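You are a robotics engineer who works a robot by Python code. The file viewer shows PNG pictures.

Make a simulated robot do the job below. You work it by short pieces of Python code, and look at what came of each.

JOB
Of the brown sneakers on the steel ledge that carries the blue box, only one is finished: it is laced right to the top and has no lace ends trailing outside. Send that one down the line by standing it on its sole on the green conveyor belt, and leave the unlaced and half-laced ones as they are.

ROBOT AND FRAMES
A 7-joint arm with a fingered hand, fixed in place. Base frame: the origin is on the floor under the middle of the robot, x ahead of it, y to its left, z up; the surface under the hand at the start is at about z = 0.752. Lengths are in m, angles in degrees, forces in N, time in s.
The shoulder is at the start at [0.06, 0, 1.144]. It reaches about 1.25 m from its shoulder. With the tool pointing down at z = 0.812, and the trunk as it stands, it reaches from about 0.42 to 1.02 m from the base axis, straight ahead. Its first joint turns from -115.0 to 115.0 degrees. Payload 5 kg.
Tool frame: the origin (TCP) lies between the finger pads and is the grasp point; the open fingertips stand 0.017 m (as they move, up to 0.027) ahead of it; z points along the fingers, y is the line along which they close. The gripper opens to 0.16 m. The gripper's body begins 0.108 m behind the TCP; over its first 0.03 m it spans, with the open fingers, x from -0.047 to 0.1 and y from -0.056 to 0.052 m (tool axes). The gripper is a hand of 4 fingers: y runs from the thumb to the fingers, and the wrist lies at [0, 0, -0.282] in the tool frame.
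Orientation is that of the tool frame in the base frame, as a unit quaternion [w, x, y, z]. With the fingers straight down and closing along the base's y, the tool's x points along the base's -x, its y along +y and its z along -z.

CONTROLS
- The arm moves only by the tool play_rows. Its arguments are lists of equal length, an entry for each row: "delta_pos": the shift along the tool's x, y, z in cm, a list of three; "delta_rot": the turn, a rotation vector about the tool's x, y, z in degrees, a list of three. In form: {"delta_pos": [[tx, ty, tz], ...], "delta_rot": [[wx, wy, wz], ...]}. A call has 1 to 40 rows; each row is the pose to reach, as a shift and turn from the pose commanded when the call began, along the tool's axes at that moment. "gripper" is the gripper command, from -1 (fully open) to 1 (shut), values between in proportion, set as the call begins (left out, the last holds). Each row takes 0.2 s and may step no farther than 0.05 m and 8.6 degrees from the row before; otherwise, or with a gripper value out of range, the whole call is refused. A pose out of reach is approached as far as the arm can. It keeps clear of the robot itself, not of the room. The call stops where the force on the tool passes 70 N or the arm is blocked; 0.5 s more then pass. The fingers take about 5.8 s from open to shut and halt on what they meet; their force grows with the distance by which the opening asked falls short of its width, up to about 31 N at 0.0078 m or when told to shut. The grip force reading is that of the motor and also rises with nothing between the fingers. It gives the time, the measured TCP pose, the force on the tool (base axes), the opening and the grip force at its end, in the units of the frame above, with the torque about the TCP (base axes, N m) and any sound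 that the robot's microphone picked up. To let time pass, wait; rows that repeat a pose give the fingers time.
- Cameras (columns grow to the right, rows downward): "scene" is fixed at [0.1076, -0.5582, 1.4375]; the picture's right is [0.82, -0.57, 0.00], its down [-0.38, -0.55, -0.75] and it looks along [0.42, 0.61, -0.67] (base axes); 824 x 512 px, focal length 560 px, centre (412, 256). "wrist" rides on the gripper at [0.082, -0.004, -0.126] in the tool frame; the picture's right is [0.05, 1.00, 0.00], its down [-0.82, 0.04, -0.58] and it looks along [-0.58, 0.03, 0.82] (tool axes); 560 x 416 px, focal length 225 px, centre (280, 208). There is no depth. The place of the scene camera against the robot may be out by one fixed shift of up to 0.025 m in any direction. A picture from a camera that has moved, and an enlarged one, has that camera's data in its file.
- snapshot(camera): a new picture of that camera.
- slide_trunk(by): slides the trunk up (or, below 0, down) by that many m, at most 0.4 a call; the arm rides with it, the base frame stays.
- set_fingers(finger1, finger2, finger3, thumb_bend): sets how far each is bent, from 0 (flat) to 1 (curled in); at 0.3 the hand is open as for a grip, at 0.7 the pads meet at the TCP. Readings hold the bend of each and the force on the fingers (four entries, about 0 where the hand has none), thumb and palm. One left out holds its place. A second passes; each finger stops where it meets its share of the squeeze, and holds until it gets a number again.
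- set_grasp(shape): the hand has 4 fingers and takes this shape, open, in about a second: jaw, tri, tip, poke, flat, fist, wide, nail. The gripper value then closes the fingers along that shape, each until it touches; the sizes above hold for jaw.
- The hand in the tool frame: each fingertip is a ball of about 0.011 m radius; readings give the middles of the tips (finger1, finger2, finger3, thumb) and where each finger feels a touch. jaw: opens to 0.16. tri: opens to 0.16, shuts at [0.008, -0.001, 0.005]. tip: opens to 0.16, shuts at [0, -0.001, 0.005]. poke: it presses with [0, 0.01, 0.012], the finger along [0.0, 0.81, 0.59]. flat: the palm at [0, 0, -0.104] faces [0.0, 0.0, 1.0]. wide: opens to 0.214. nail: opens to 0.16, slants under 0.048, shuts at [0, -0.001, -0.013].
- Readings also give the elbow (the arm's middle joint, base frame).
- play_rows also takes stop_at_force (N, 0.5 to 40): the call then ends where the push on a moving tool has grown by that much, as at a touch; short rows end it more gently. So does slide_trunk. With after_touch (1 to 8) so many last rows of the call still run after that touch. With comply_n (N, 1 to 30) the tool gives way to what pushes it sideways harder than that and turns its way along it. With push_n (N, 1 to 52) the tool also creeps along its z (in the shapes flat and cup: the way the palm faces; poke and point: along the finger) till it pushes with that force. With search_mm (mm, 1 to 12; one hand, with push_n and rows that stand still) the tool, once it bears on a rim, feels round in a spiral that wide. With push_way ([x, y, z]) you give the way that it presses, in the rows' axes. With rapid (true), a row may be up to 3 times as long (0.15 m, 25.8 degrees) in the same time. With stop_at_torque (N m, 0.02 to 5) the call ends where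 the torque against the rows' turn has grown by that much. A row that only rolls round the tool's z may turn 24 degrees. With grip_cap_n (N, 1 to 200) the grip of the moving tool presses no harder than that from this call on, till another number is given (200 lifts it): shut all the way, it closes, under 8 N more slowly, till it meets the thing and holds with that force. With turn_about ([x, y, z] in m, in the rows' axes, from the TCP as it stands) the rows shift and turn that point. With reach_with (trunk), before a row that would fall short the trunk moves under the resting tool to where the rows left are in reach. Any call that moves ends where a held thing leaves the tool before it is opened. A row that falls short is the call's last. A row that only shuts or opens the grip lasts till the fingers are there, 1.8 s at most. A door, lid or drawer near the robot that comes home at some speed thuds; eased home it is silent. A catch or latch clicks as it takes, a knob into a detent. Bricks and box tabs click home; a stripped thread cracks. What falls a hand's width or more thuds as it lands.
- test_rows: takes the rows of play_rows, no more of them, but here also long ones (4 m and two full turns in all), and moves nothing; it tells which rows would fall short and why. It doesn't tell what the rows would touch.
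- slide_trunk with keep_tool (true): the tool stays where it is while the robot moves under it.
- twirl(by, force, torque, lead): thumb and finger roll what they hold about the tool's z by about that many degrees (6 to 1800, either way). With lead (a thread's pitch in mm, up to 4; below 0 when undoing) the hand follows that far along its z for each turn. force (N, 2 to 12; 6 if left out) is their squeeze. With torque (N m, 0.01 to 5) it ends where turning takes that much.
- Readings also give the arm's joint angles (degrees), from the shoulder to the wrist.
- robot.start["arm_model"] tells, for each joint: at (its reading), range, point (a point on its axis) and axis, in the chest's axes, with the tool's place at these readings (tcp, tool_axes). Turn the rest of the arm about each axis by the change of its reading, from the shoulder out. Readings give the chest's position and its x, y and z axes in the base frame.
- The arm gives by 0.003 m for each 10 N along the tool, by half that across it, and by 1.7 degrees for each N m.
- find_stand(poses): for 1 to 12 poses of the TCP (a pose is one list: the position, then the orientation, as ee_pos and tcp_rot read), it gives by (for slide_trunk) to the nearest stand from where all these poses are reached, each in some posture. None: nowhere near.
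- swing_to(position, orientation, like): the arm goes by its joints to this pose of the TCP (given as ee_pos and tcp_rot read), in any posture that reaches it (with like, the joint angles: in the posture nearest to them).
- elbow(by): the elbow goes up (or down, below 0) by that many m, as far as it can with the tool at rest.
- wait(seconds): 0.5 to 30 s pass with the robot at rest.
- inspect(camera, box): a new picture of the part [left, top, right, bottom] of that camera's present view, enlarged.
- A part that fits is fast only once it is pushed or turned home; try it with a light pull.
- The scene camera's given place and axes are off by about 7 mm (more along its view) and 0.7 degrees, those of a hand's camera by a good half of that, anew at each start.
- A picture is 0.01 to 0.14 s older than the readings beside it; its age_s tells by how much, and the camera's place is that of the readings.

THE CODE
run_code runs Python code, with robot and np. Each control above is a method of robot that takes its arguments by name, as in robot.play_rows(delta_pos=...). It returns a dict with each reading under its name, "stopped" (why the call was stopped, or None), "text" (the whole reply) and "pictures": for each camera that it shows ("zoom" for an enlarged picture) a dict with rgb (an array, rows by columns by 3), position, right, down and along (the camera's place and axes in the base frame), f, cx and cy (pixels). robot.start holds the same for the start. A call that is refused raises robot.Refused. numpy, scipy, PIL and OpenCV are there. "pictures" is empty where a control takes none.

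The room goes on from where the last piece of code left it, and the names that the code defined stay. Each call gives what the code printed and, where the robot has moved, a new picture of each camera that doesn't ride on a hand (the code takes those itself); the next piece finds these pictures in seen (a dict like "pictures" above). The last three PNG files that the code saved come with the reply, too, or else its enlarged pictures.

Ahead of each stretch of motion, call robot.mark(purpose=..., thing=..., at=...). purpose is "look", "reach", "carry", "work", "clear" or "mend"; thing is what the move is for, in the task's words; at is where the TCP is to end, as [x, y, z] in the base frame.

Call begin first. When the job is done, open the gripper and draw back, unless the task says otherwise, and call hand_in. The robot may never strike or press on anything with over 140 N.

Request:
begin()

```text
The code runs in /workdir/runs/start0.
time_s: 0.0
ee_pos: [0.6223, 0.3624, 0.994]
tcp_rot: [0.0, 0.0, 1.0, 0.0]
force: [1.0, 0.7, -0.3]
moment: [0.01, 0.0, 0.02]
gripper_width: 0.1599
finger_force: 0.1
shape: jaw
bend: [0.3, 0.3, 0.3, 0.3]
finger forces: [0.1, 0.0, 0.1, 0.1, 0.0, 0.0]
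fingertips: [[0.0298, 0.0899, 0.0075], [-0.0004, 0.0902, 0.0074], [-0.0299, 0.091, 0.0077], [0.0002, -0.0916, 0.0036]]
joint angles: [-20.0, 32.3, 17.0, 100.2, -11.9, 49.3, -47.7]
elbow: [0.3361, 0.1125, 1.5477]
trunk travel left (down, up): [-0.499, 0.491]
chest position: [0.0007, 0.0002, 1.1445]
chest axes: [[1.0, 0.0004, -0.0001], [-0.0004, 1.0, -0.0002], [0.0001, 0.0002, 1.0]]
at 0 s; pictures: scene
```

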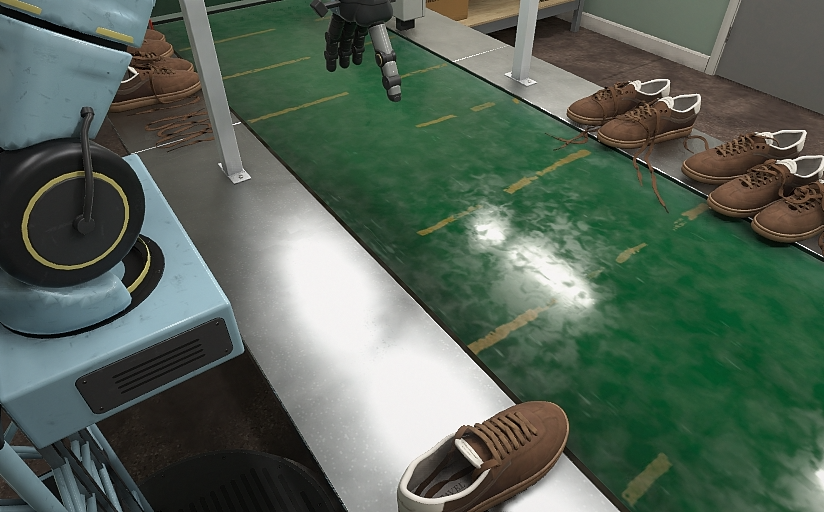

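```python
from PIL import Image
print(robot.start.keys())
print(robot.start['arm_model'])
s=robot.snapshot(camera='scene'); w=robot.snapshot(camera='wrist')
for n,r in (('scene',s),('wrist',w)):
    p=r['pictures'][n]
    print({k:v for k,v in p.items() if k!='rgb'})
    im=Image.fromarray(p['rgb']); im.resize((im.width*2,im.height*2),Image.LANCZOS).save(n+'0.png')
```

```text
dict_keys(['stopped', 'text', 'time_s', 'ee_pos', 'tcp_rot', 'force', 'moment', 'gripper_width', 'finger_force', 'shape', 'bend', 'finger forces', 'fingertips', 'joint angles', 'elbow', 'trunk travel left (down, up)', 'chest position', 'chest axes', 'pictures', 'arm_model'])
{'at': [-19.96, 32.26, 17.01, 100.22, -11.89, 49.28, -47.74], 'range': [[-112.0, 112.0], [-18.0, 155.0], [-147.0, 147.0], [2.0, 147.0], [-164.0, 164.0], [-115.0, 115.0], [-172.0, 172.0]], 'point': [[0.0599, -0.0002, -0.0999], [0.0599, -0.0002, 0.0001], [0.135, 0.027, 0.1267], [0.3389, 0.1144, 0.4002], [0.4479, 0.2016, 0.3361], [0.6236, 0.3614, 0.1317], [0.6236, 0.3615, 0.0617]], 'axis': [[0.0001, 0.0002, -1.0], [-0.3413, 0.94, 0.0002], [0.5017, 0.182, 0.8457], [-0.5589, 0.8143, 0.1563], [0.5607, 0.5101, -0.6523], [-0.6728, 0.7398, 0.0001], [0.0, 0.0002, -1.0]], 'slides': [False, False, False, False, False, False, False], 'tcp': [0.6236, 0.3615, -0.1501], 'tool_axes': [[-1.0, -0.0004, 0.0], [-0.0004, 1.0, 0.0002], [0.0, 0.0002, -1.0]]}
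{'position': array([ 0.1076, -0.5582,  1.4375]), 'right': array([ 0.8239, -0.5667,  0.    ]), 'down': array([-0.3778, -0.5492, -0.7454]), 'along': array([ 0.4225,  0.6142, -0.6666]), 'f': 560.1, 'cx': 412.0, 'cy': 256.0, 'age_s': 0.073}
{'position': array([0.5423, 0.3588, 1.119 ]), 'right': array([-0.0508,  0.9987,  0.0011]), 'down': array([0.8151, 0.0408, 0.5779]), 'along': array([ 0.5771,  0.0303, -0.8161]), 'f': 225.2, 'cx': 280.0, 'cy': 208.0, 'age_s': 0.075}
at 0 s; pictures: scene0.png, wrist0.png
```

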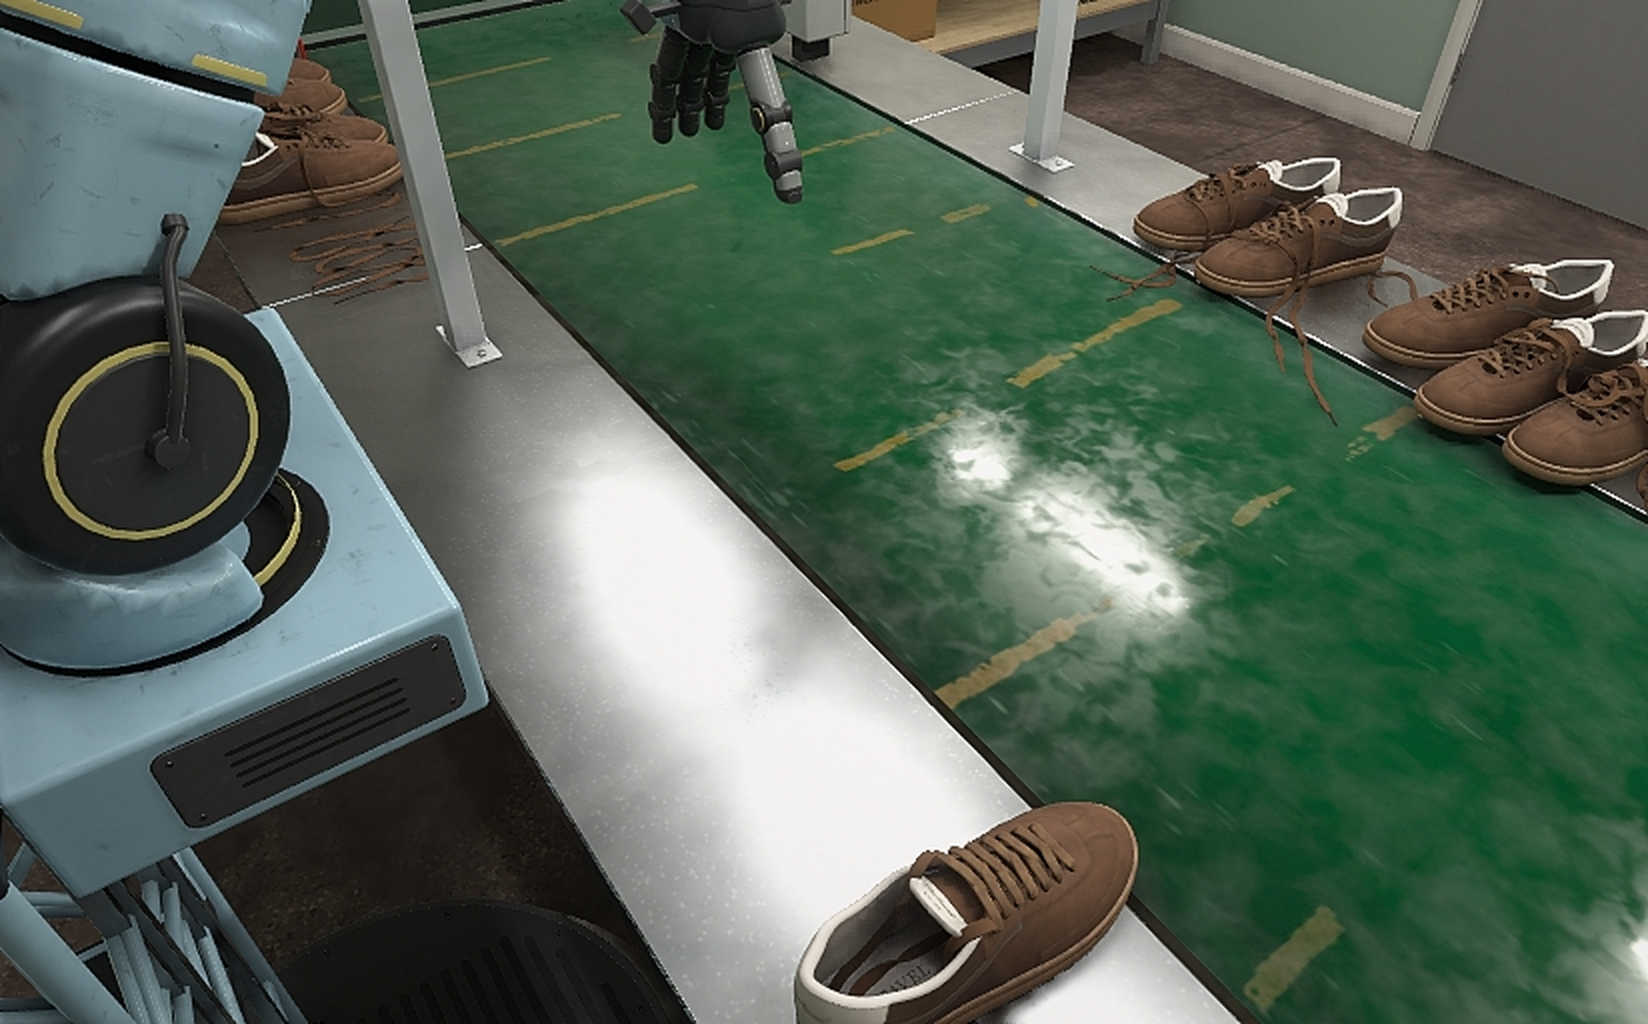

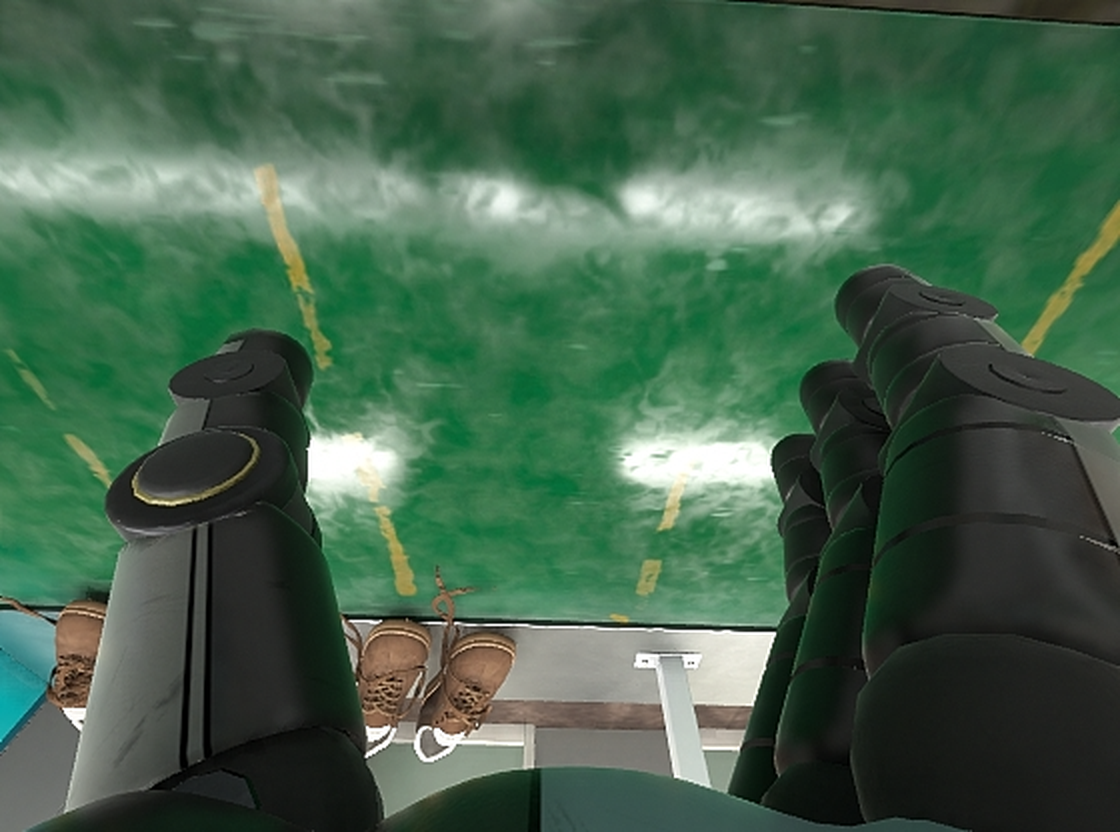

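```python
def ray(p,u,v):
    d=p['along']+p['right']*(u-p['cx'])/p['f']+p['down']*(v-p['cy'])/p['f']
    return np.array(p['position']),d/np.linalg.norm(d)
def onz(p,u,v,z=0.752):
    o,d=ray(p,u,v); return o+d*(z-o[2])/d[2]
def proj(p,X):
    d=np.array(X)-p['position']; a=d@p['along']
    return np.array([p['cx']+p['f']*(d@p['right'])/a,p['cy']+p['f']*(d@p['down'])/a]).T
S0=s['pictures']['scene'];W0=w['pictures']['wrist']
np.set_printoptions(precision=4,suppress=True)
for n,uv in dict(nearedge1=(240,120),nearedge2=(620,510),faredge1=(460,65),faredge2=(824,257),farout=(600,85),post=(520,80),npost=(235,175),toe1=(570,120),toe2=(600,143),toe3=(685,175),toe4=(710,210),toe5=(753,235),nearin=(345,510)).items(): print(n,onz(S0,*uv))
for n,uv in dict(box=(0,305),box2=(27,315),post=(333,330),toe=(45,301),toe1=(240,316),toe2=(200,310)).items(): print(n,onz(W0,*uv))
a=robot.inspect(camera='scene',box=[555,60,725,220]);b=robot.inspect(camera='scene',box=[670,110,824,260]);c=robot.inspect(camera='wrist',box=[0,270,140,416])
```

```text
nearedge1 [0.4764 0.7427 0.752 ]
nearedge2 [ 0.4878 -0.4526  0.752 ]
faredge1 [1.1414 0.6933 0.752 ]
faredge2 [ 1.1625 -0.3567  0.752 ]
farout [1.3792 0.3656 0.752 ]
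post [1.2175 0.5159 0.752 ]
npost [0.3735 0.5124 0.752 ]
toe1 [1.1616 0.2714 0.752 ]
toe2 [1.1371 0.152  0.752 ]
toe3 [ 1.1855 -0.0462  0.752 ]
toe4 [ 1.1175 -0.1531  0.752 ]
toe5 [ 1.1147 -0.2472  0.752 ]
nearin [ 0.2117 -0.2628  0.752 ]
box [ 1.1822 -0.4118  0.752 ]
box2 [ 1.233  -0.3663  0.752 ]
post [1.2772 0.5686 0.752 ]
toe [ 1.1555 -0.2723  0.752 ]
toe1 [1.2074 0.272  0.752 ]
toe2 [1.1803 0.1564 0.752 ]
at 0 s; pictures: 004_zoom.png, 005_zoom.png, 006_zoom.png
```

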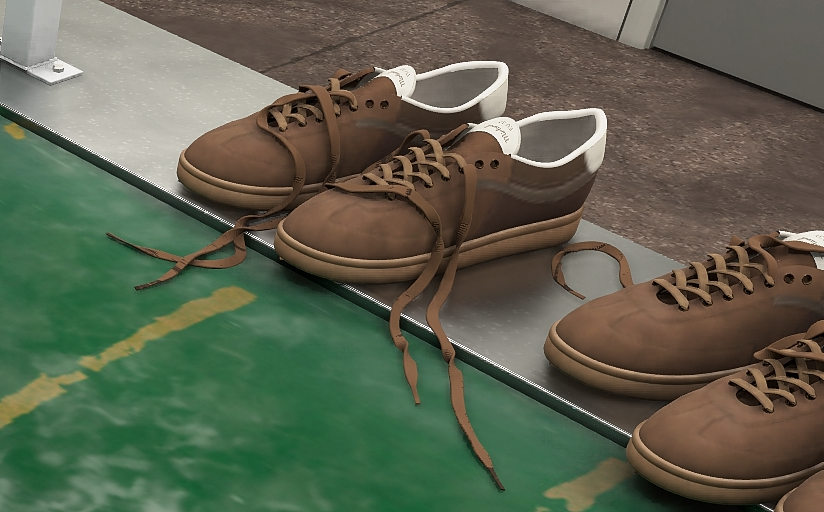

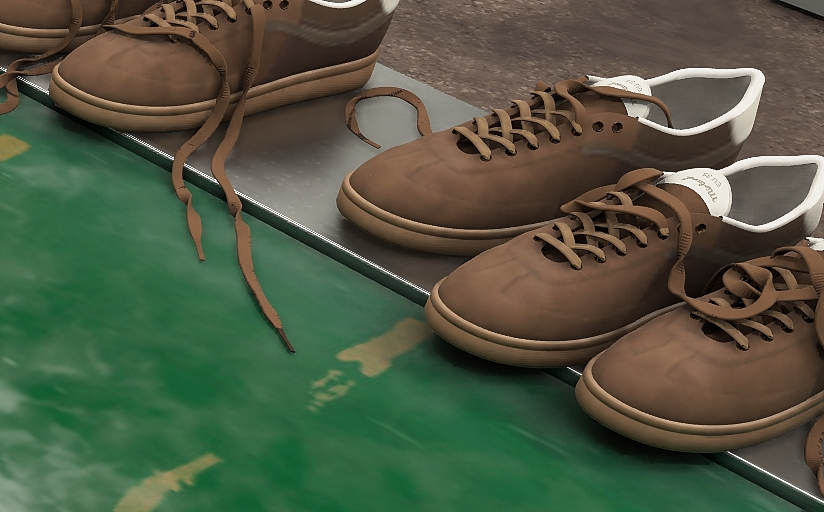

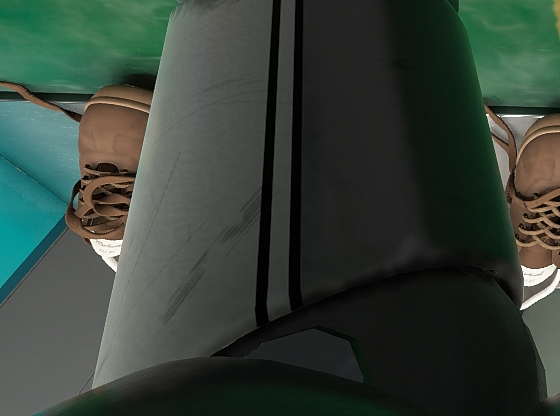

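```python
a=robot.inspect(camera='scene',box=[385,385,589,512]);b=robot.inspect(camera='scene',box=[85,10,275,160]);c=robot.inspect(camera='scene',box=[430,395,550,490])
ZA=a['pictures']['zoom'];print({k:v for k,v in ZA.items() if k!='rgb'},ZA['rgb'].shape)
```

```text
{'position': array([ 0.1076, -0.5582,  1.4375]), 'right': array([ 0.8239, -0.5667,  0.    ]), 'down': array([-0.3778, -0.5492, -0.7454]), 'along': array([ 0.4225,  0.6142, -0.6666]), 'f': 2258.0, 'cx': 109.6, 'cy': -520.1, 'age_s': 0.073} (512, 824, 3)
at 0 s; pictures: 007_zoom.png, 008_zoom.png, 009_zoom.png
```

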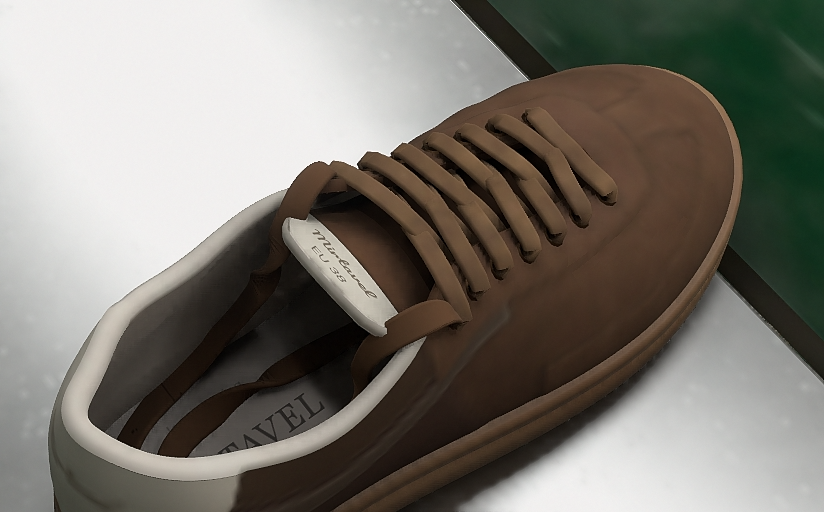

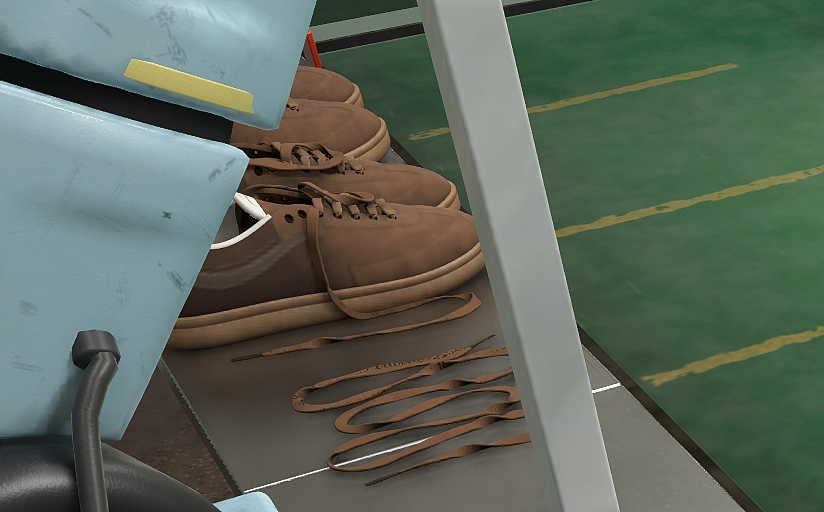

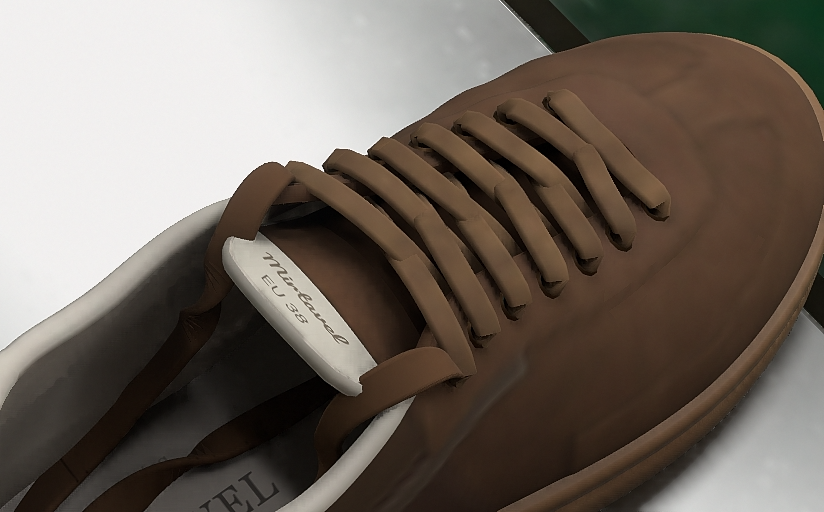

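```python
for n,(u,v,z) in dict(toe_sole=(735,125,0.752+0.035),toe2=(715,92,0.752+0.035),heel_top=(72,420,0.752+0.09),tongue=(330,283,0.752+0.1),eye_top_R=(465,320,0.752+0.085),eye_top_L=(335,165,0.752+0.085),eye1R=(612,200,0.752+0.06),eye1L=(530,115,0.752+0.06),soleR=(640,375,0.752),soleR2=(430,510,0.752)).items(): print(n,onz(ZA,u,v,z))
from scipy.spatial.transform import Rotation as Rot
def Rq(q): return Rot.from_quat([q[1],q[2],q[3],q[0]])
def qR(R):
    q=R.as_quat(); return [q[3],q[0],q[1],q[2]]
R0=Rq([0,0,1,0])
print(robot.find_stand(poses=[[0.38,-0.33,0.81,0,0,1,0],[0.38,-0.33,1.0,0,0,1,0],[0.75,-0.25,0.81,0,0,1,0]])['text'])
# fingertips check
st=robot.start
for t in st['fingertips']:
    X=np.array(st['ee_pos'])+R0.apply(t); print(X,proj(S0,X),proj(W0,X))
a=robot.inspect(camera='scene',box=[300,20,440,107])
```

```text
toe_sole [ 0.509  -0.3361  0.787 ]
toe2 [ 0.5127 -0.3235  0.787 ]
heel_top [ 0.2609 -0.3174  0.842 ]
tongue [ 0.3392 -0.3297  0.852 ]
eye_top_R [ 0.3695 -0.3542  0.837 ]
eye_top_L [ 0.37   -0.2952  0.837 ]
eye1R [ 0.4433 -0.3417  0.812 ]
eye1L [ 0.4428 -0.3053  0.812 ]
soleR [ 0.4398 -0.3705  0.752 ]
soleR2 [ 0.3576 -0.3653  0.752 ]
by: 0.0
[0.5925 0.4523 0.9865] [325.8872  56.0698] [425.9353 156.7616]
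[0.6227 0.4526 0.9866] [339.0123  52.6019] [408.0652 197.759 ]
[0.6522 0.4534 0.9863] [351.4404  49.4015] [394.4769 229.6083]
[0.6221 0.2708 0.9904] [386.9095  83.0385] [140.2057 188.4713]
at 0 s; pictures: scene, 011_zoom.png
```

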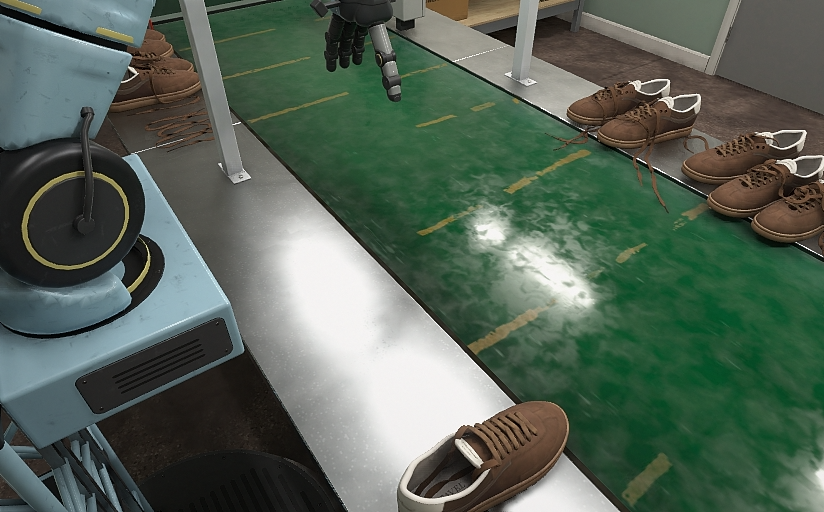

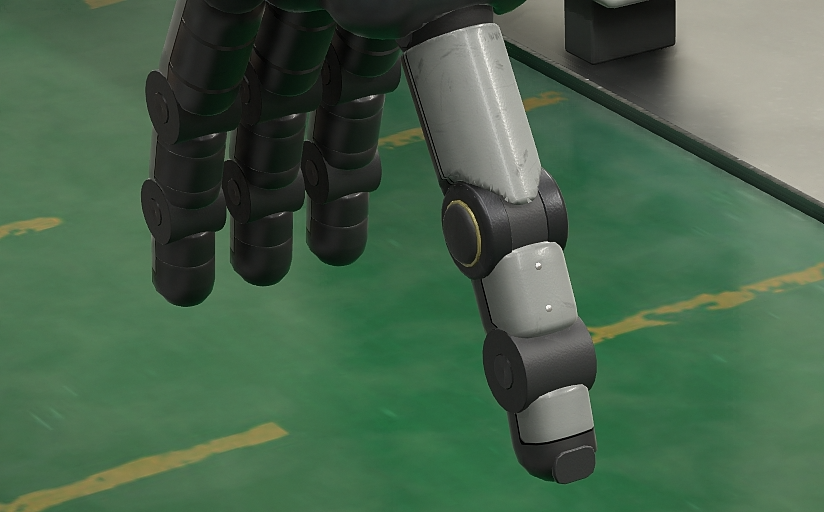

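```python
cmdP=np.array(st['ee_pos'],float); cmdR=R0
def rows(Ps,Rs):
    dp=[(cmdR.inv().apply(np.array(P)-cmdP)*100).tolist() for P in Ps]
    dr=[(cmdR.inv()*R).as_rotvec(degrees=True).tolist() for R in Rs]
    return dict(delta_pos=dp,delta_rot=dr)
def line(P,R,n):
    ss=[(1-np.cos(np.pi*(i+1)/n))/2 for i in range(n)]
    rv=(cmdR.inv()*R).as_rotvec()
    return [cmdP+(np.array(P)-cmdP)*a for a in ss],[cmdR*Rot.from_rotvec(rv*a) for a in ss]
def play(Ps,Rs,**kw):
    global cmdP,cmdR
    r=robot.play_rows(**rows(Ps,Rs),**kw)
    if r['stopped']: cmdP=np.array(r['ee_pos']);cmdR=Rq(r['tcp_rot'])
    else: cmdP=np.array(Ps[-1]);cmdR=Rs[-1]
    print(r['text']); return r
def yaw(a): return Rot.from_euler('z',a,degrees=True)*R0
def shot(cam,name):
    p=robot.snapshot(camera=cam)['pictures'][cam]
    im=Image.fromarray(p['rgb']); im.resize((im.width*2,im.height*2),Image.LANCZOS).save(name+'.png'); return p
T=[0.38,-0.302,0.965]
Ps,Rs=line(T,yaw(-1.5),24)
t=robot.test_rows(**rows(Ps,Rs));print(t['text']); print({k:v for k,v in t.items() if k not in('text','pictures')})
```

```text
every row is in reach
fingertips at the last pose, as now bent (base frame): [[0.354, -0.212, 0.957], [0.384, -0.213, 0.957], [0.414, -0.214, 0.957], [0.379, -0.395, 0.96]]
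{'stopped': None, 'every row is in reach': '', 'fingertips at the last pose, as now bent (base frame)': [[0.354, -0.212, 0.957], [0.384, -0.213, 0.957], [0.414, -0.214, 0.957], [0.379, -0.395, 0.96]]}
at 0 s; pictures: scene
```

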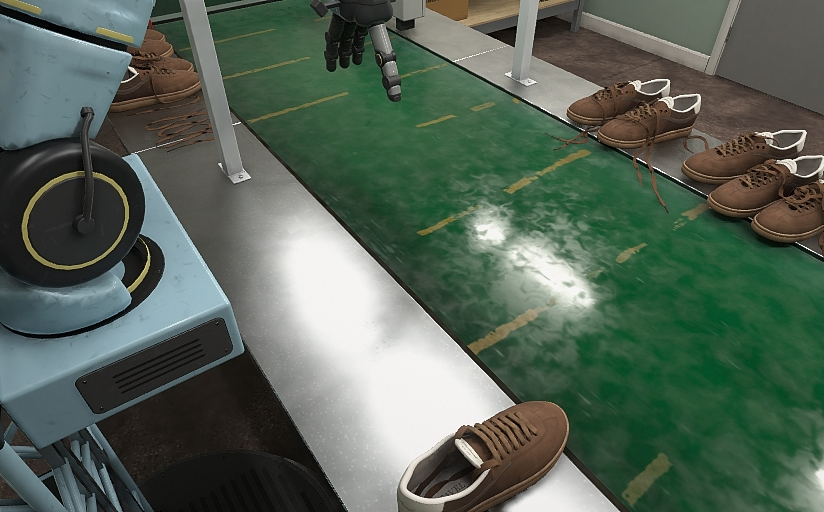

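```python
robot.mark(purpose='reach',thing='finished brown sneaker',at=T)
r=play(Ps,Rs)
W1=shot('wrist','w1')
```

```text
time_s: 5.2
ee_pos: [0.3832, -0.3023, 0.9629]
tcp_rot: [-0.002, 0.01, 1.0, 0.002]
force: [-0.3, 0.0, -0.1]
moment: [0.03, -0.03, 0.03]
gripper_width: 0.1599
finger_force: 0.0
shape: jaw
bend: [0.3, 0.3, 0.3, 0.3]
finger forces: [0.0, 0.0, 0.0, 0.0, 0.0, 0.1]
fingertips: [[0.0305, 0.0893, 0.0053], [-0.0002, 0.0905, 0.0059], [-0.0301, 0.09, 0.0061], [0.0002, -0.0916, 0.0036]]
joint angles: [46.5, 14.4, 3.7, 134.1, -1.5, 31.7, -130.5]
elbow: [0.1762, -0.1201, 1.6157]
joints allow a turn about the tool's z of: [360.0, -100.0]
trunk travel left (down, up): [-0.499, 0.491]
chest position: [0.0006, -0.0, 1.1445]
chest axes: [[1.0, 0.0, 0.0], [0.0, 1.0, 0.0], [0.0, 0.0, 1.0]]
at 5 s; pictures: scene, w1.png
```

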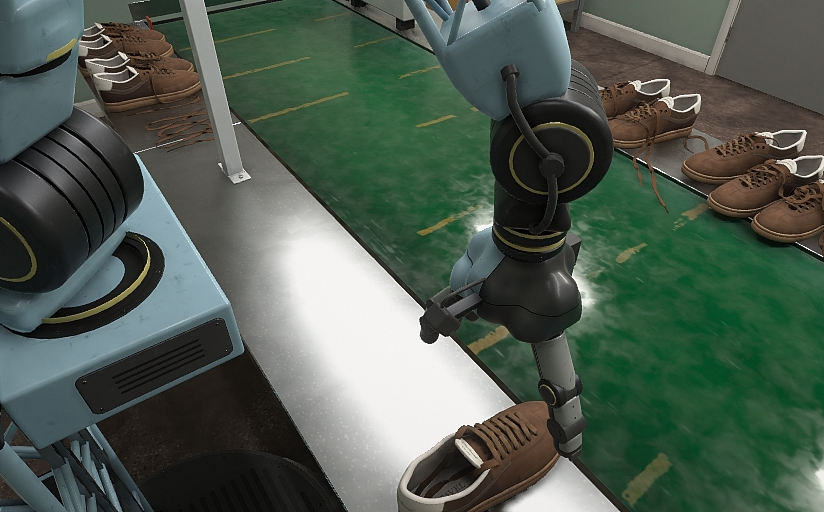

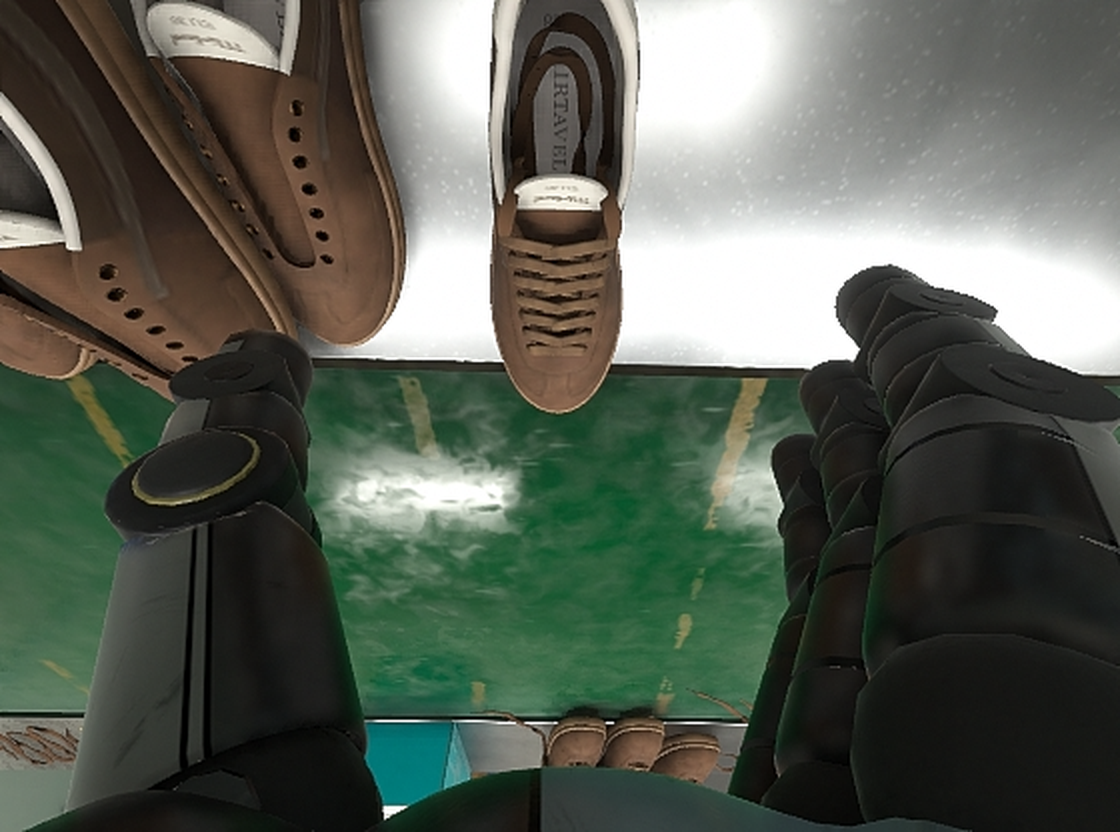

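```python
a=robot.inspect(camera='scene',box=[60,0,230,110]);
b=robot.inspect(camera='wrist',box=[140,0,420,215]);ZW=b['pictures']['zoom']
c=robot.inspect(camera='wrist',box=[170,330,400,416])
print({k:v for k,v in ZW.items() if k!='rgb'},ZW['rgb'].shape)
```

```text
{'position': array([ 0.3018, -0.3058,  1.0896]), 'right': array([-0.031 ,  0.9995,  0.0022]), 'down': array([0.8171, 0.0242, 0.576 ]), 'along': array([ 0.5756,  0.0198, -0.8175]), 'f': 435.8, 'cx': 280.0, 'cy': 402.5, 'age_s': 0.085} (416, 560, 3)
at 5 s; pictures: 018_zoom.png, 019_zoom.png, 020_zoom.png
```

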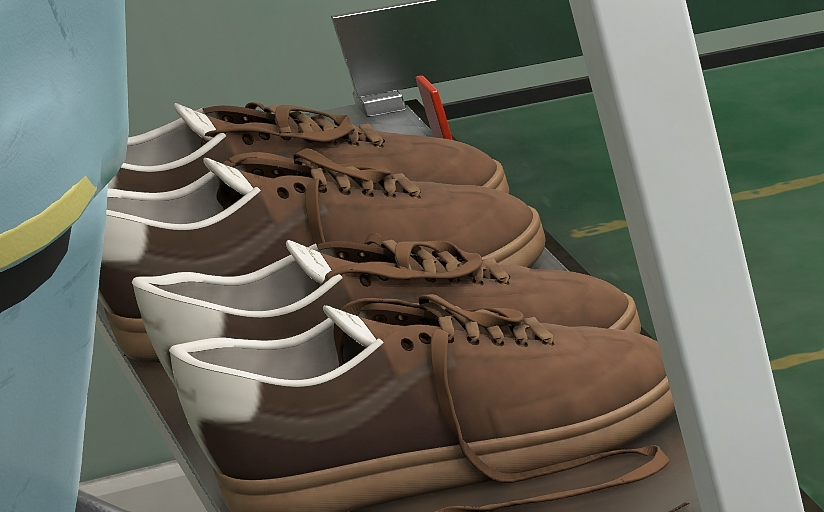

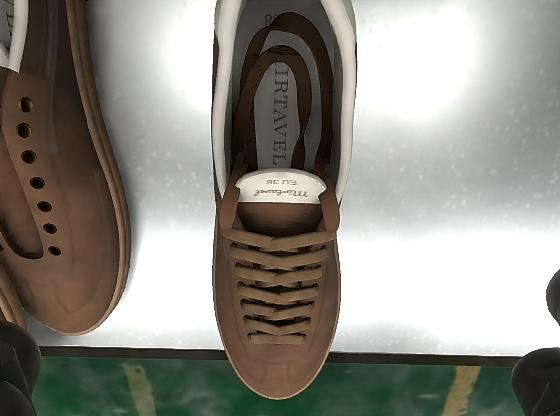

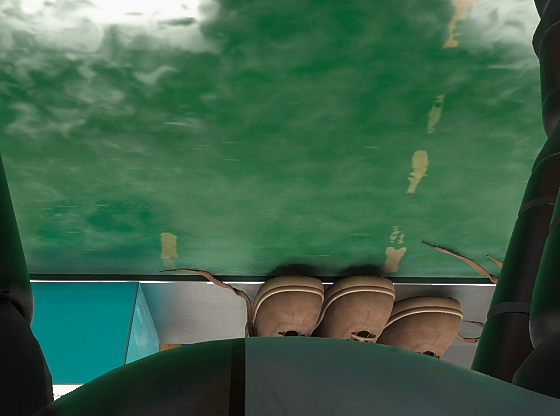

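```python
def tri(obs):
    A=np.zeros((3,3));bb=np.zeros(3);rs=[]
    for p,uv in obs:
        o,d=ray(p,*uv);M=np.eye(3)-np.outer(d,d);A+=M;bb+=M@o;rs.append((o,M))
    X=np.linalg.solve(A,bb);return X,[round(float(np.linalg.norm(M@(X-o))),4) for o,M in rs]
Xth=np.array(r['ee_pos'])+Rq(r['tcp_rot']).apply(r['fingertips'][3]);print(Xth,proj(S0,Xth), proj(S0,W1['position']))
z=robot.inspect(camera='scene',box=[400,280,620,480]);ZT=z['pictures']['zoom'];print(proj(ZT,Xth),proj(ZT,W1['position']),ZT['f'])
F=dict(topR=((222,236),(465,320)),topL=((337,236),(335,165)),e1R=((250,340),(612,200)),e1L=((305,341),(530,115)),tR=((236,183),(385,333)),tL=((326,187),(287,222)))
for sh in ([0,0,0],[0,0.019,0.017],[0,0.012,0.008]):
    Z=dict(ZA);Z['position']=ZA['position']+sh
    print(sh)
    for n,(a_,b_) in F.items(): print(n,*tri([(ZW,a_),(Z,b_)]))
for n,(u,v,zz) in dict(toe=(277,400,.785),R=(213,290,.78),L=(341,280,.78),Rm=(216,200,.80),Lm=(345,200,.80),Rh=(212,100,.8),Lh=(357,70,.82),nb=(131,240,.775),nb2=(105,130,.775),nb3=(88,30,.775),edge1=(100,348,.752),edge2=(450,354,.752)).items(): print(n,onz(ZW,u,v,zz))
```

```text
[ 0.3812 -0.3939  0.9589] [550.3202 426.6038] [432.2626 312.5348]
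[515.1858 375.3287] [212.9702  83.3235] 1433.8
[0, 0, 0]
topR [ 0.3801 -0.3414  0.8025] [0.0044, 0.0044]
topL [ 0.3853 -0.2685  0.7847] [0.0083, 0.0083]
e1R [ 0.4692 -0.3249  0.7632] [0.0003, 0.0003]
e1L [ 0.4794 -0.2774  0.7426] [0.0005, 0.0005]
tR [ 0.3503 -0.3329  0.8142] [0.0079, 0.0079]
tL [ 0.353  -0.2817  0.8024] [0.0092, 0.0092]
[0, 0.019, 0.017]
topR [ 0.3655 -0.3347  0.8552] [0.0034, 0.0034]
topL [ 0.3631 -0.2769  0.8603] [0.0046, 0.0046]
e1R [ 0.4415 -0.3216  0.8245] [0.0037, 0.0037]
e1L [ 0.4424 -0.284   0.8222] [0.0037, 0.0037]
tR [ 0.3399 -0.3271  0.8644] [0.0047, 0.0047]
tL [ 0.3394 -0.285   0.8645] [0.004, 0.004]
[0, 0.012, 0.008]
topR [ 0.3712 -0.3373  0.8332] [0.0034, 0.0034]
topL [ 0.3723 -0.273   0.8279] [0.0058, 0.0058]
e1R [ 0.4522 -0.3229  0.7996] [0.0018, 0.0018]
e1L [ 0.457  -0.2813  0.7896] [0.0019, 0.0019]
tR [ 0.3439 -0.3294  0.8432] [0.0056, 0.0056]
tL [ 0.3449 -0.2834  0.8377] [0.0058, 0.0058]
toe [ 0.5137 -0.3011  0.785 ]
R [ 0.4201 -0.3507  0.78  ]
L [ 0.4098 -0.2575  0.78  ]
Rm [ 0.3553 -0.3427  0.8   ]
Lm [ 0.3529 -0.2637  0.8   ]
Rh [ 0.305  -0.3422  0.8   ]
Lh [ 0.2904 -0.2676  0.82  ]
nb [ 0.3875 -0.4066  0.775 ]
nb2 [ 0.3224 -0.4117  0.775 ]
nb3 [ 0.2756 -0.4117  0.775 ]
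edge1 [ 0.4861 -0.456   0.752 ]
edge2 [ 0.4829 -0.1498  0.752 ]
at 5 s; pictures: 021_zoom.png
```

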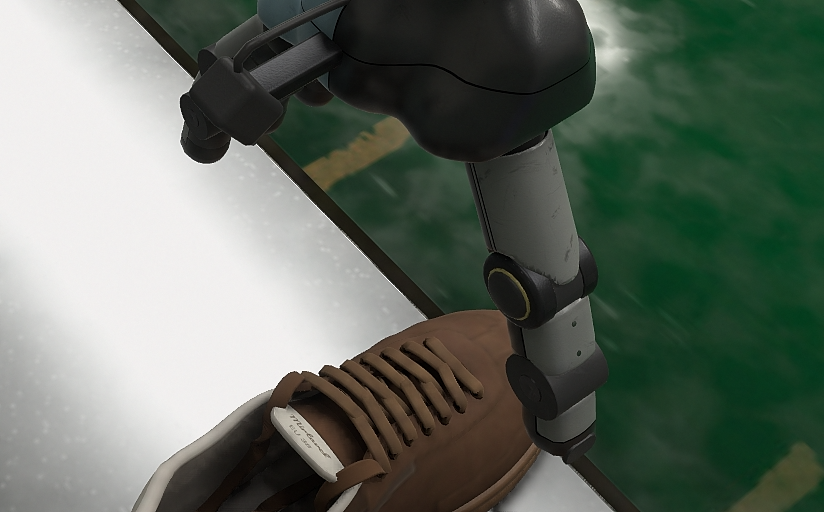

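```python
print([ (zz,onz(W0,540,12,zz)[0].round(4),onz(ZW,450,365,zz)[0].round(4)) for zz in (0.74,0.752,0.765)])
G=[0.374,-0.304,0.800]
Ps,Rs=line(G,yaw(0.3),11)
t=robot.test_rows(**rows(Ps,Rs));print(t['text'])
if 'every row is in reach' in t['text']:
    robot.mark(purpose='reach',thing='finished brown sneaker',at=G)
    r=play(Ps,Rs,gripper=-0.5)
    W2=shot('wrist','w2')
```

```text
[(0.74, np.float64(0.4874), np.float64(0.5009)), (0.752, np.float64(0.4891), np.float64(0.494)), (0.765, np.float64(0.491), np.float64(0.4866))]
every row is in reach
fingertips at the last pose, as now bent (base frame): [[0.345, -0.215, 0.793], [0.375, -0.215, 0.793], [0.405, -0.215, 0.793], [0.376, -0.397, 0.795]]
time_s: 7.7
ee_pos: [0.3762, -0.3043, 0.8008]
tcp_rot: [-0.001, -0.001, 1.0, 0.001]
force: [-0.5, 0.4, -0.6]
moment: [0.01, -0.01, 0.02]
gripper_width: 0.1192
finger_force: 0.0
shape: jaw
bend: [0.4, 0.4, 0.4, 0.4]
finger forces: [0.1, 0.0, 0.0, 0.0, 0.0, 0.0]
fingertips: [[0.0293, 0.0702, 0.0074], [0.0005, 0.0698, 0.007], [-0.0294, 0.0703, 0.0066], [-0.0002, -0.0715, 0.0036]]
joint angles: [45.7, 34.8, 1.9, 135.6, -5.7, 9.9, -128.7]
elbow: [0.2839, -0.2283, 1.5319]
joints allow a turn about the tool's z of: [360.0, -110.0]
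trunk travel left (down, up): [-0.499, 0.491]
chest position: [0.0006, -0.0001, 1.1445]
chest axes: [[1.0, 0.0, 0.0], [0.0, 1.0, 0.0001], [0.0, -0.0001, 1.0]]
at 8 s; pictures: scene, w2.png
```

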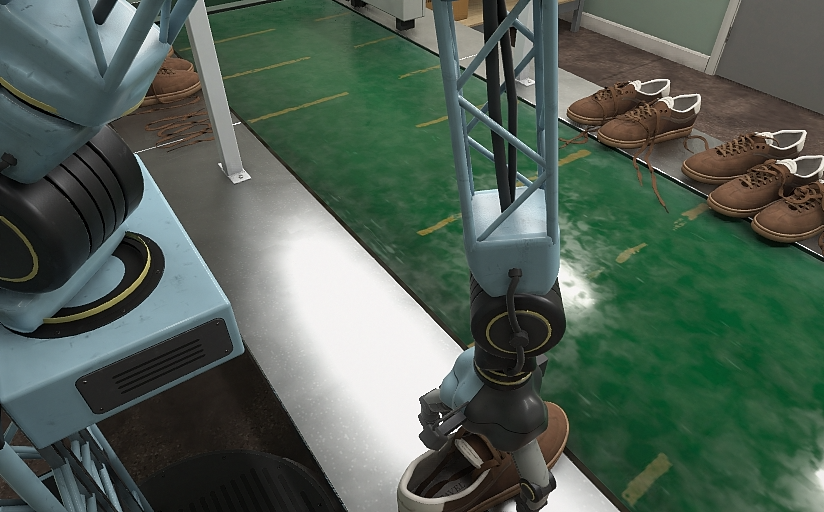

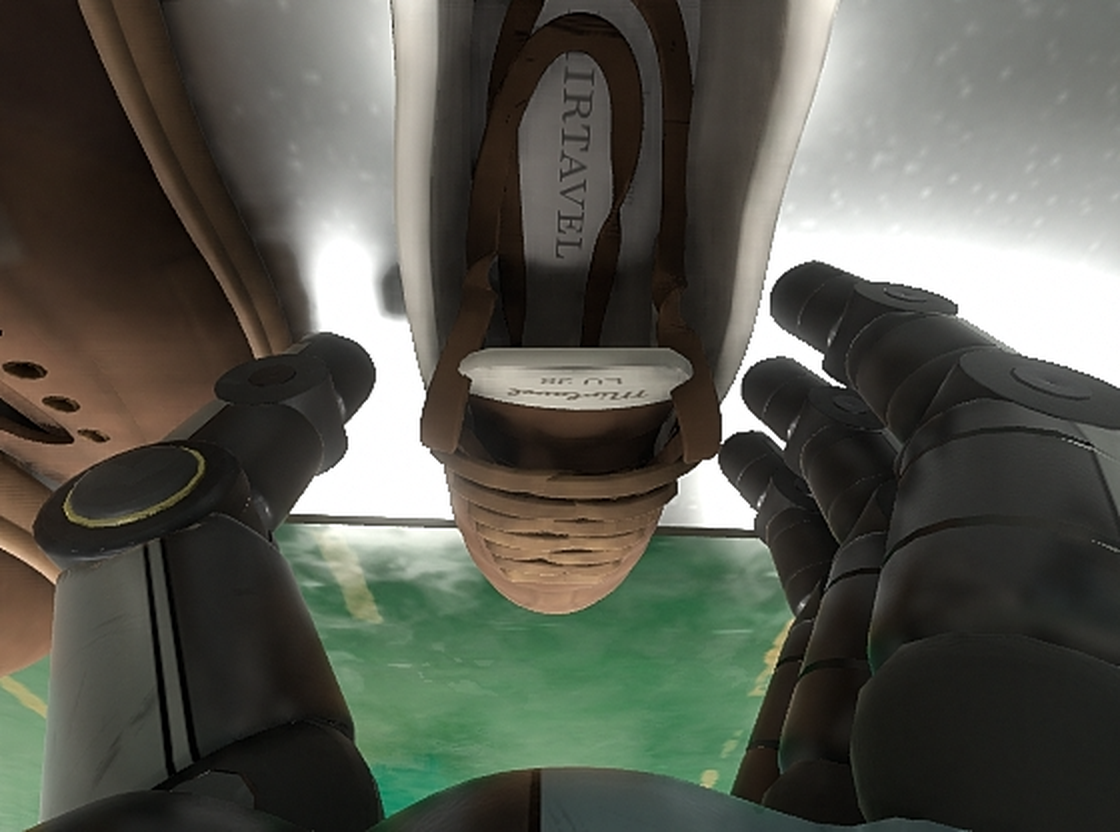

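```python
F2=dict(topR=((222,236),(216,226)),topL=((337,236),(355,229)),e1R=((250,340),(249,287)),e1L=((305,341),(308,288)),tR=((236,183),(230,183)),tL=((326,187),(346,185)),L=((281,169),(284,129)))
for n,(a_,b_) in F2.items(): print(n,*tri([(ZW,a_),(W2,b_)]))
print([ (zz,onz(W2,350,263,zz)[0].round(4),onz(ZW,370,353,zz)[0].round(4)) for zz in (0.74,0.752,0.765)])
```

```text
topR [ 0.3653 -0.3356  0.8424] [0.0006, 0.0006]
topL [ 0.3624 -0.2713  0.8444] [0.0013, 0.0013]
e1R [ 0.4373 -0.3227  0.8245] [0.0014, 0.0014]
e1L [ 0.4367 -0.2825  0.8244] [0.0016, 0.0016]
tR [ 0.3382 -0.3264  0.848 ] [0.0002, 0.0002]
tL [ 0.339  -0.2801  0.8441] [0.0005, 0.0005]
L [ 0.3429 -0.3033  0.7537] [0.0002, 0.0002]
[(0.74, np.float64(0.5024), np.float64(0.4905)), (0.752, np.float64(0.4889), np.float64(0.484)), (0.765, np.float64(0.4744), np.float64(0.477))]
at 8 s; pictures: none, as the robot has not moved
```

```python
robot.mark(purpose='reach',thing='finished brown sneaker',at=G)
r=play([cmdP],[cmdR],gripper=1,grip_cap_n=22)
W3=shot('wrist','w3')
```

```text
time_s: 10.5
ee_pos: [0.376, -0.3043, 0.8008]
tcp_rot: [0.0, 0.0, 1.0, 0.001]
force: [-0.8, 0.6, -0.3]
mean force: [-0.07, 0.15, -0.1]
moment: [0.04, -0.02, -0.03]
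gripper_width: 0.0733
finger_force: 22.1
shape: jaw
bend: [0.53, 0.52, 0.5, 0.51]
finger forces: [7.0, 7.0, 5.4, 0.0, 19.4, 0.1]
fingertips: [[0.0299, 0.0445, 0.0059], [-0.0004, 0.0455, 0.0061], [-0.0299, 0.051, 0.0054], [-0.0003, -0.0499, 0.0039]]
touch: [[0.031, 0.0361, 0.0068], [-0.002, 0.037, 0.0069], [-0.0312, 0.0435, 0.0086], [-0.0009, -0.0398, 0.005]]
joint angles: [45.7, 34.8, 1.9, 135.6, -5.7, 9.8, -128.6]
elbow: [0.2843, -0.23, 1.5309]
joints allow a turn about the tool's z of: [360.0, -110.0]
trunk travel left (down, up): [-0.499, 0.491]
chest position: [0.0007, -0.0001, 1.1445]
chest axes: [[1.0, -0.0001, 0.0], [0.0001, 1.0, 0.0001], [0.0, -0.0001, 1.0]]
at 11 s; pictures: scene, w3.png
```

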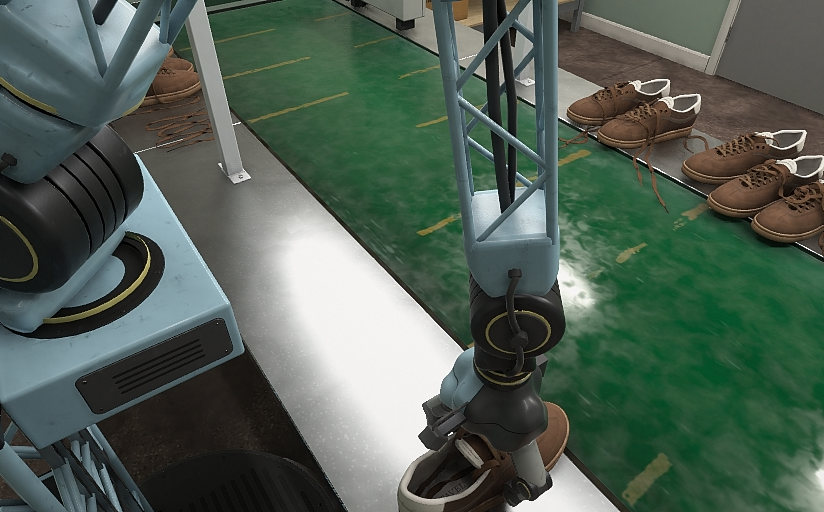

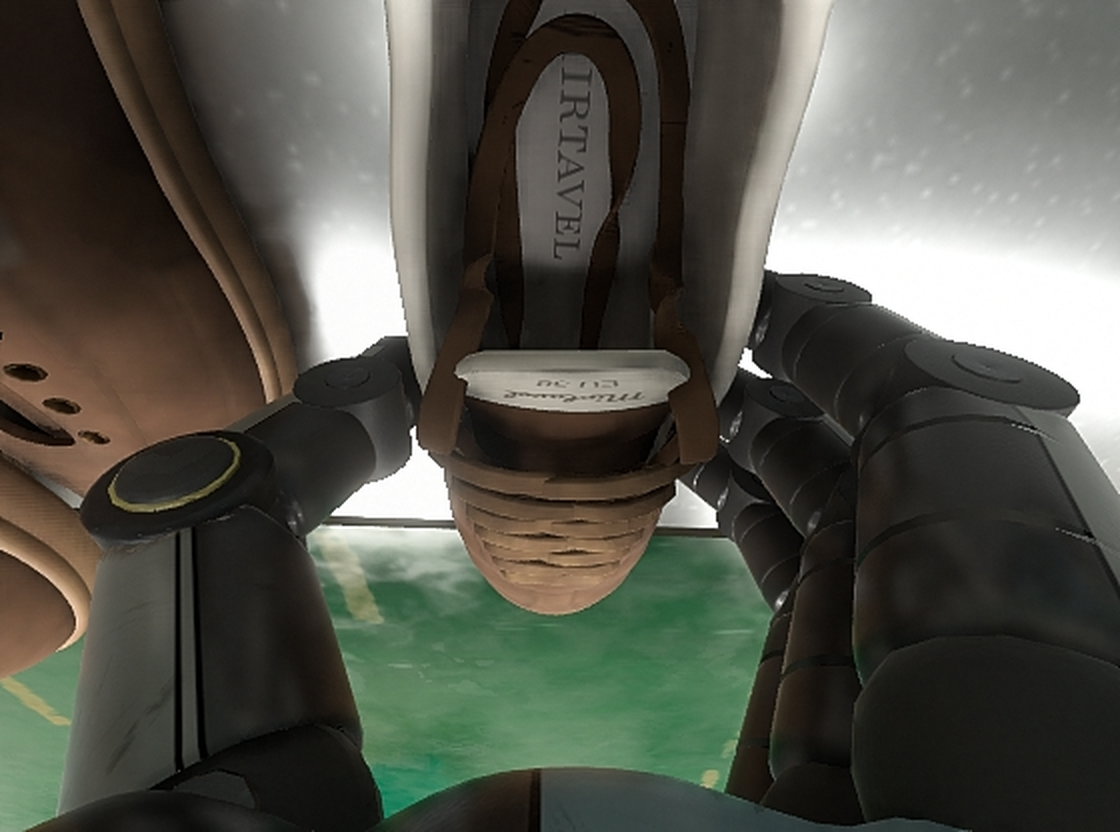

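```python
D=np.array([0.79,-0.29,0.800])
def bez(C,n):
    C=np.array(C,float);tt=np.linspace(0,1,600)[:,None]
    from math import comb
    k=len(C)-1
    B=sum(comb(k,i)*tt**i*(1-tt)**(k-i)*C[i] for i in range(k+1))
    L=np.r_[0,np.cumsum(np.linalg.norm(np.diff(B,axis=0),axis=1))]
    ss=[(1-np.cos(np.pi*(i+1)/n))/2*L[-1] for i in range(n)]
    return [np.array([np.interp(a,L,B[:,j]) for j in range(3)]) for a in ss]
Ps=bez([cmdP,cmdP+[0,0,0.125],D+[0,0,0.125],D+[0,0,0.02]],22);Rs=[cmdR]*len(Ps)
t=robot.test_rows(**rows(Ps,Rs));print(t['text'])
if 'every row is in reach' in t['text']:
    robot.mark(purpose='carry',thing='finished brown sneaker',at=D.tolist())
    r=play(Ps,Rs)
    W4=shot('wrist','w4')
```

```text
every row is in reach
fingertips at the last pose, as now bent (base frame): [[0.761, -0.247, 0.813], [0.791, -0.245, 0.813], [0.821, -0.24, 0.813], [0.792, -0.341, 0.815]]
time_s: 12.8
ee_pos: [0.5306, -0.3001, 0.89]
tcp_rot: [-0.002, -0.001, 1.0, 0.002]
force: [0.8, -1.0, -0.5]
moment: [0.0, 0.08, 0.02]
gripper_width: 0.0365
finger_force: 0.0
shape: jaw
bend: [0.62, 0.61, 0.59, 0.62]
finger forces: [0.1, 0.0, 0.0, 0.0, 0.0, 0.0]
fingertips: [[0.0294, 0.027, 0.0059], [-0.0006, 0.0293, 0.0061], [-0.0299, 0.0328, 0.0066], [0.0, -0.0291, 0.0039]]
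joint angles: [34.6, 30.7, 2.4, 119.3, -2.4, 30.4, -120.6]
elbow: [0.3008, -0.1649, 1.5505]
joints allow a turn about the tool's z of: [350.0, -110.0]
trunk travel left (down, up): [-0.498, 0.492]
chest position: [0.0012, -0.0001, 1.1444]
chest axes: [[1.0, -0.0001, -0.0006], [0.0001, 1.0, 0.0001], [0.0006, -0.0001, 1.0]]
stopped in row 10: the held thing left the tool; the commanded pose is now the measured one
at 13 s; pictures: scene, w4.png
```

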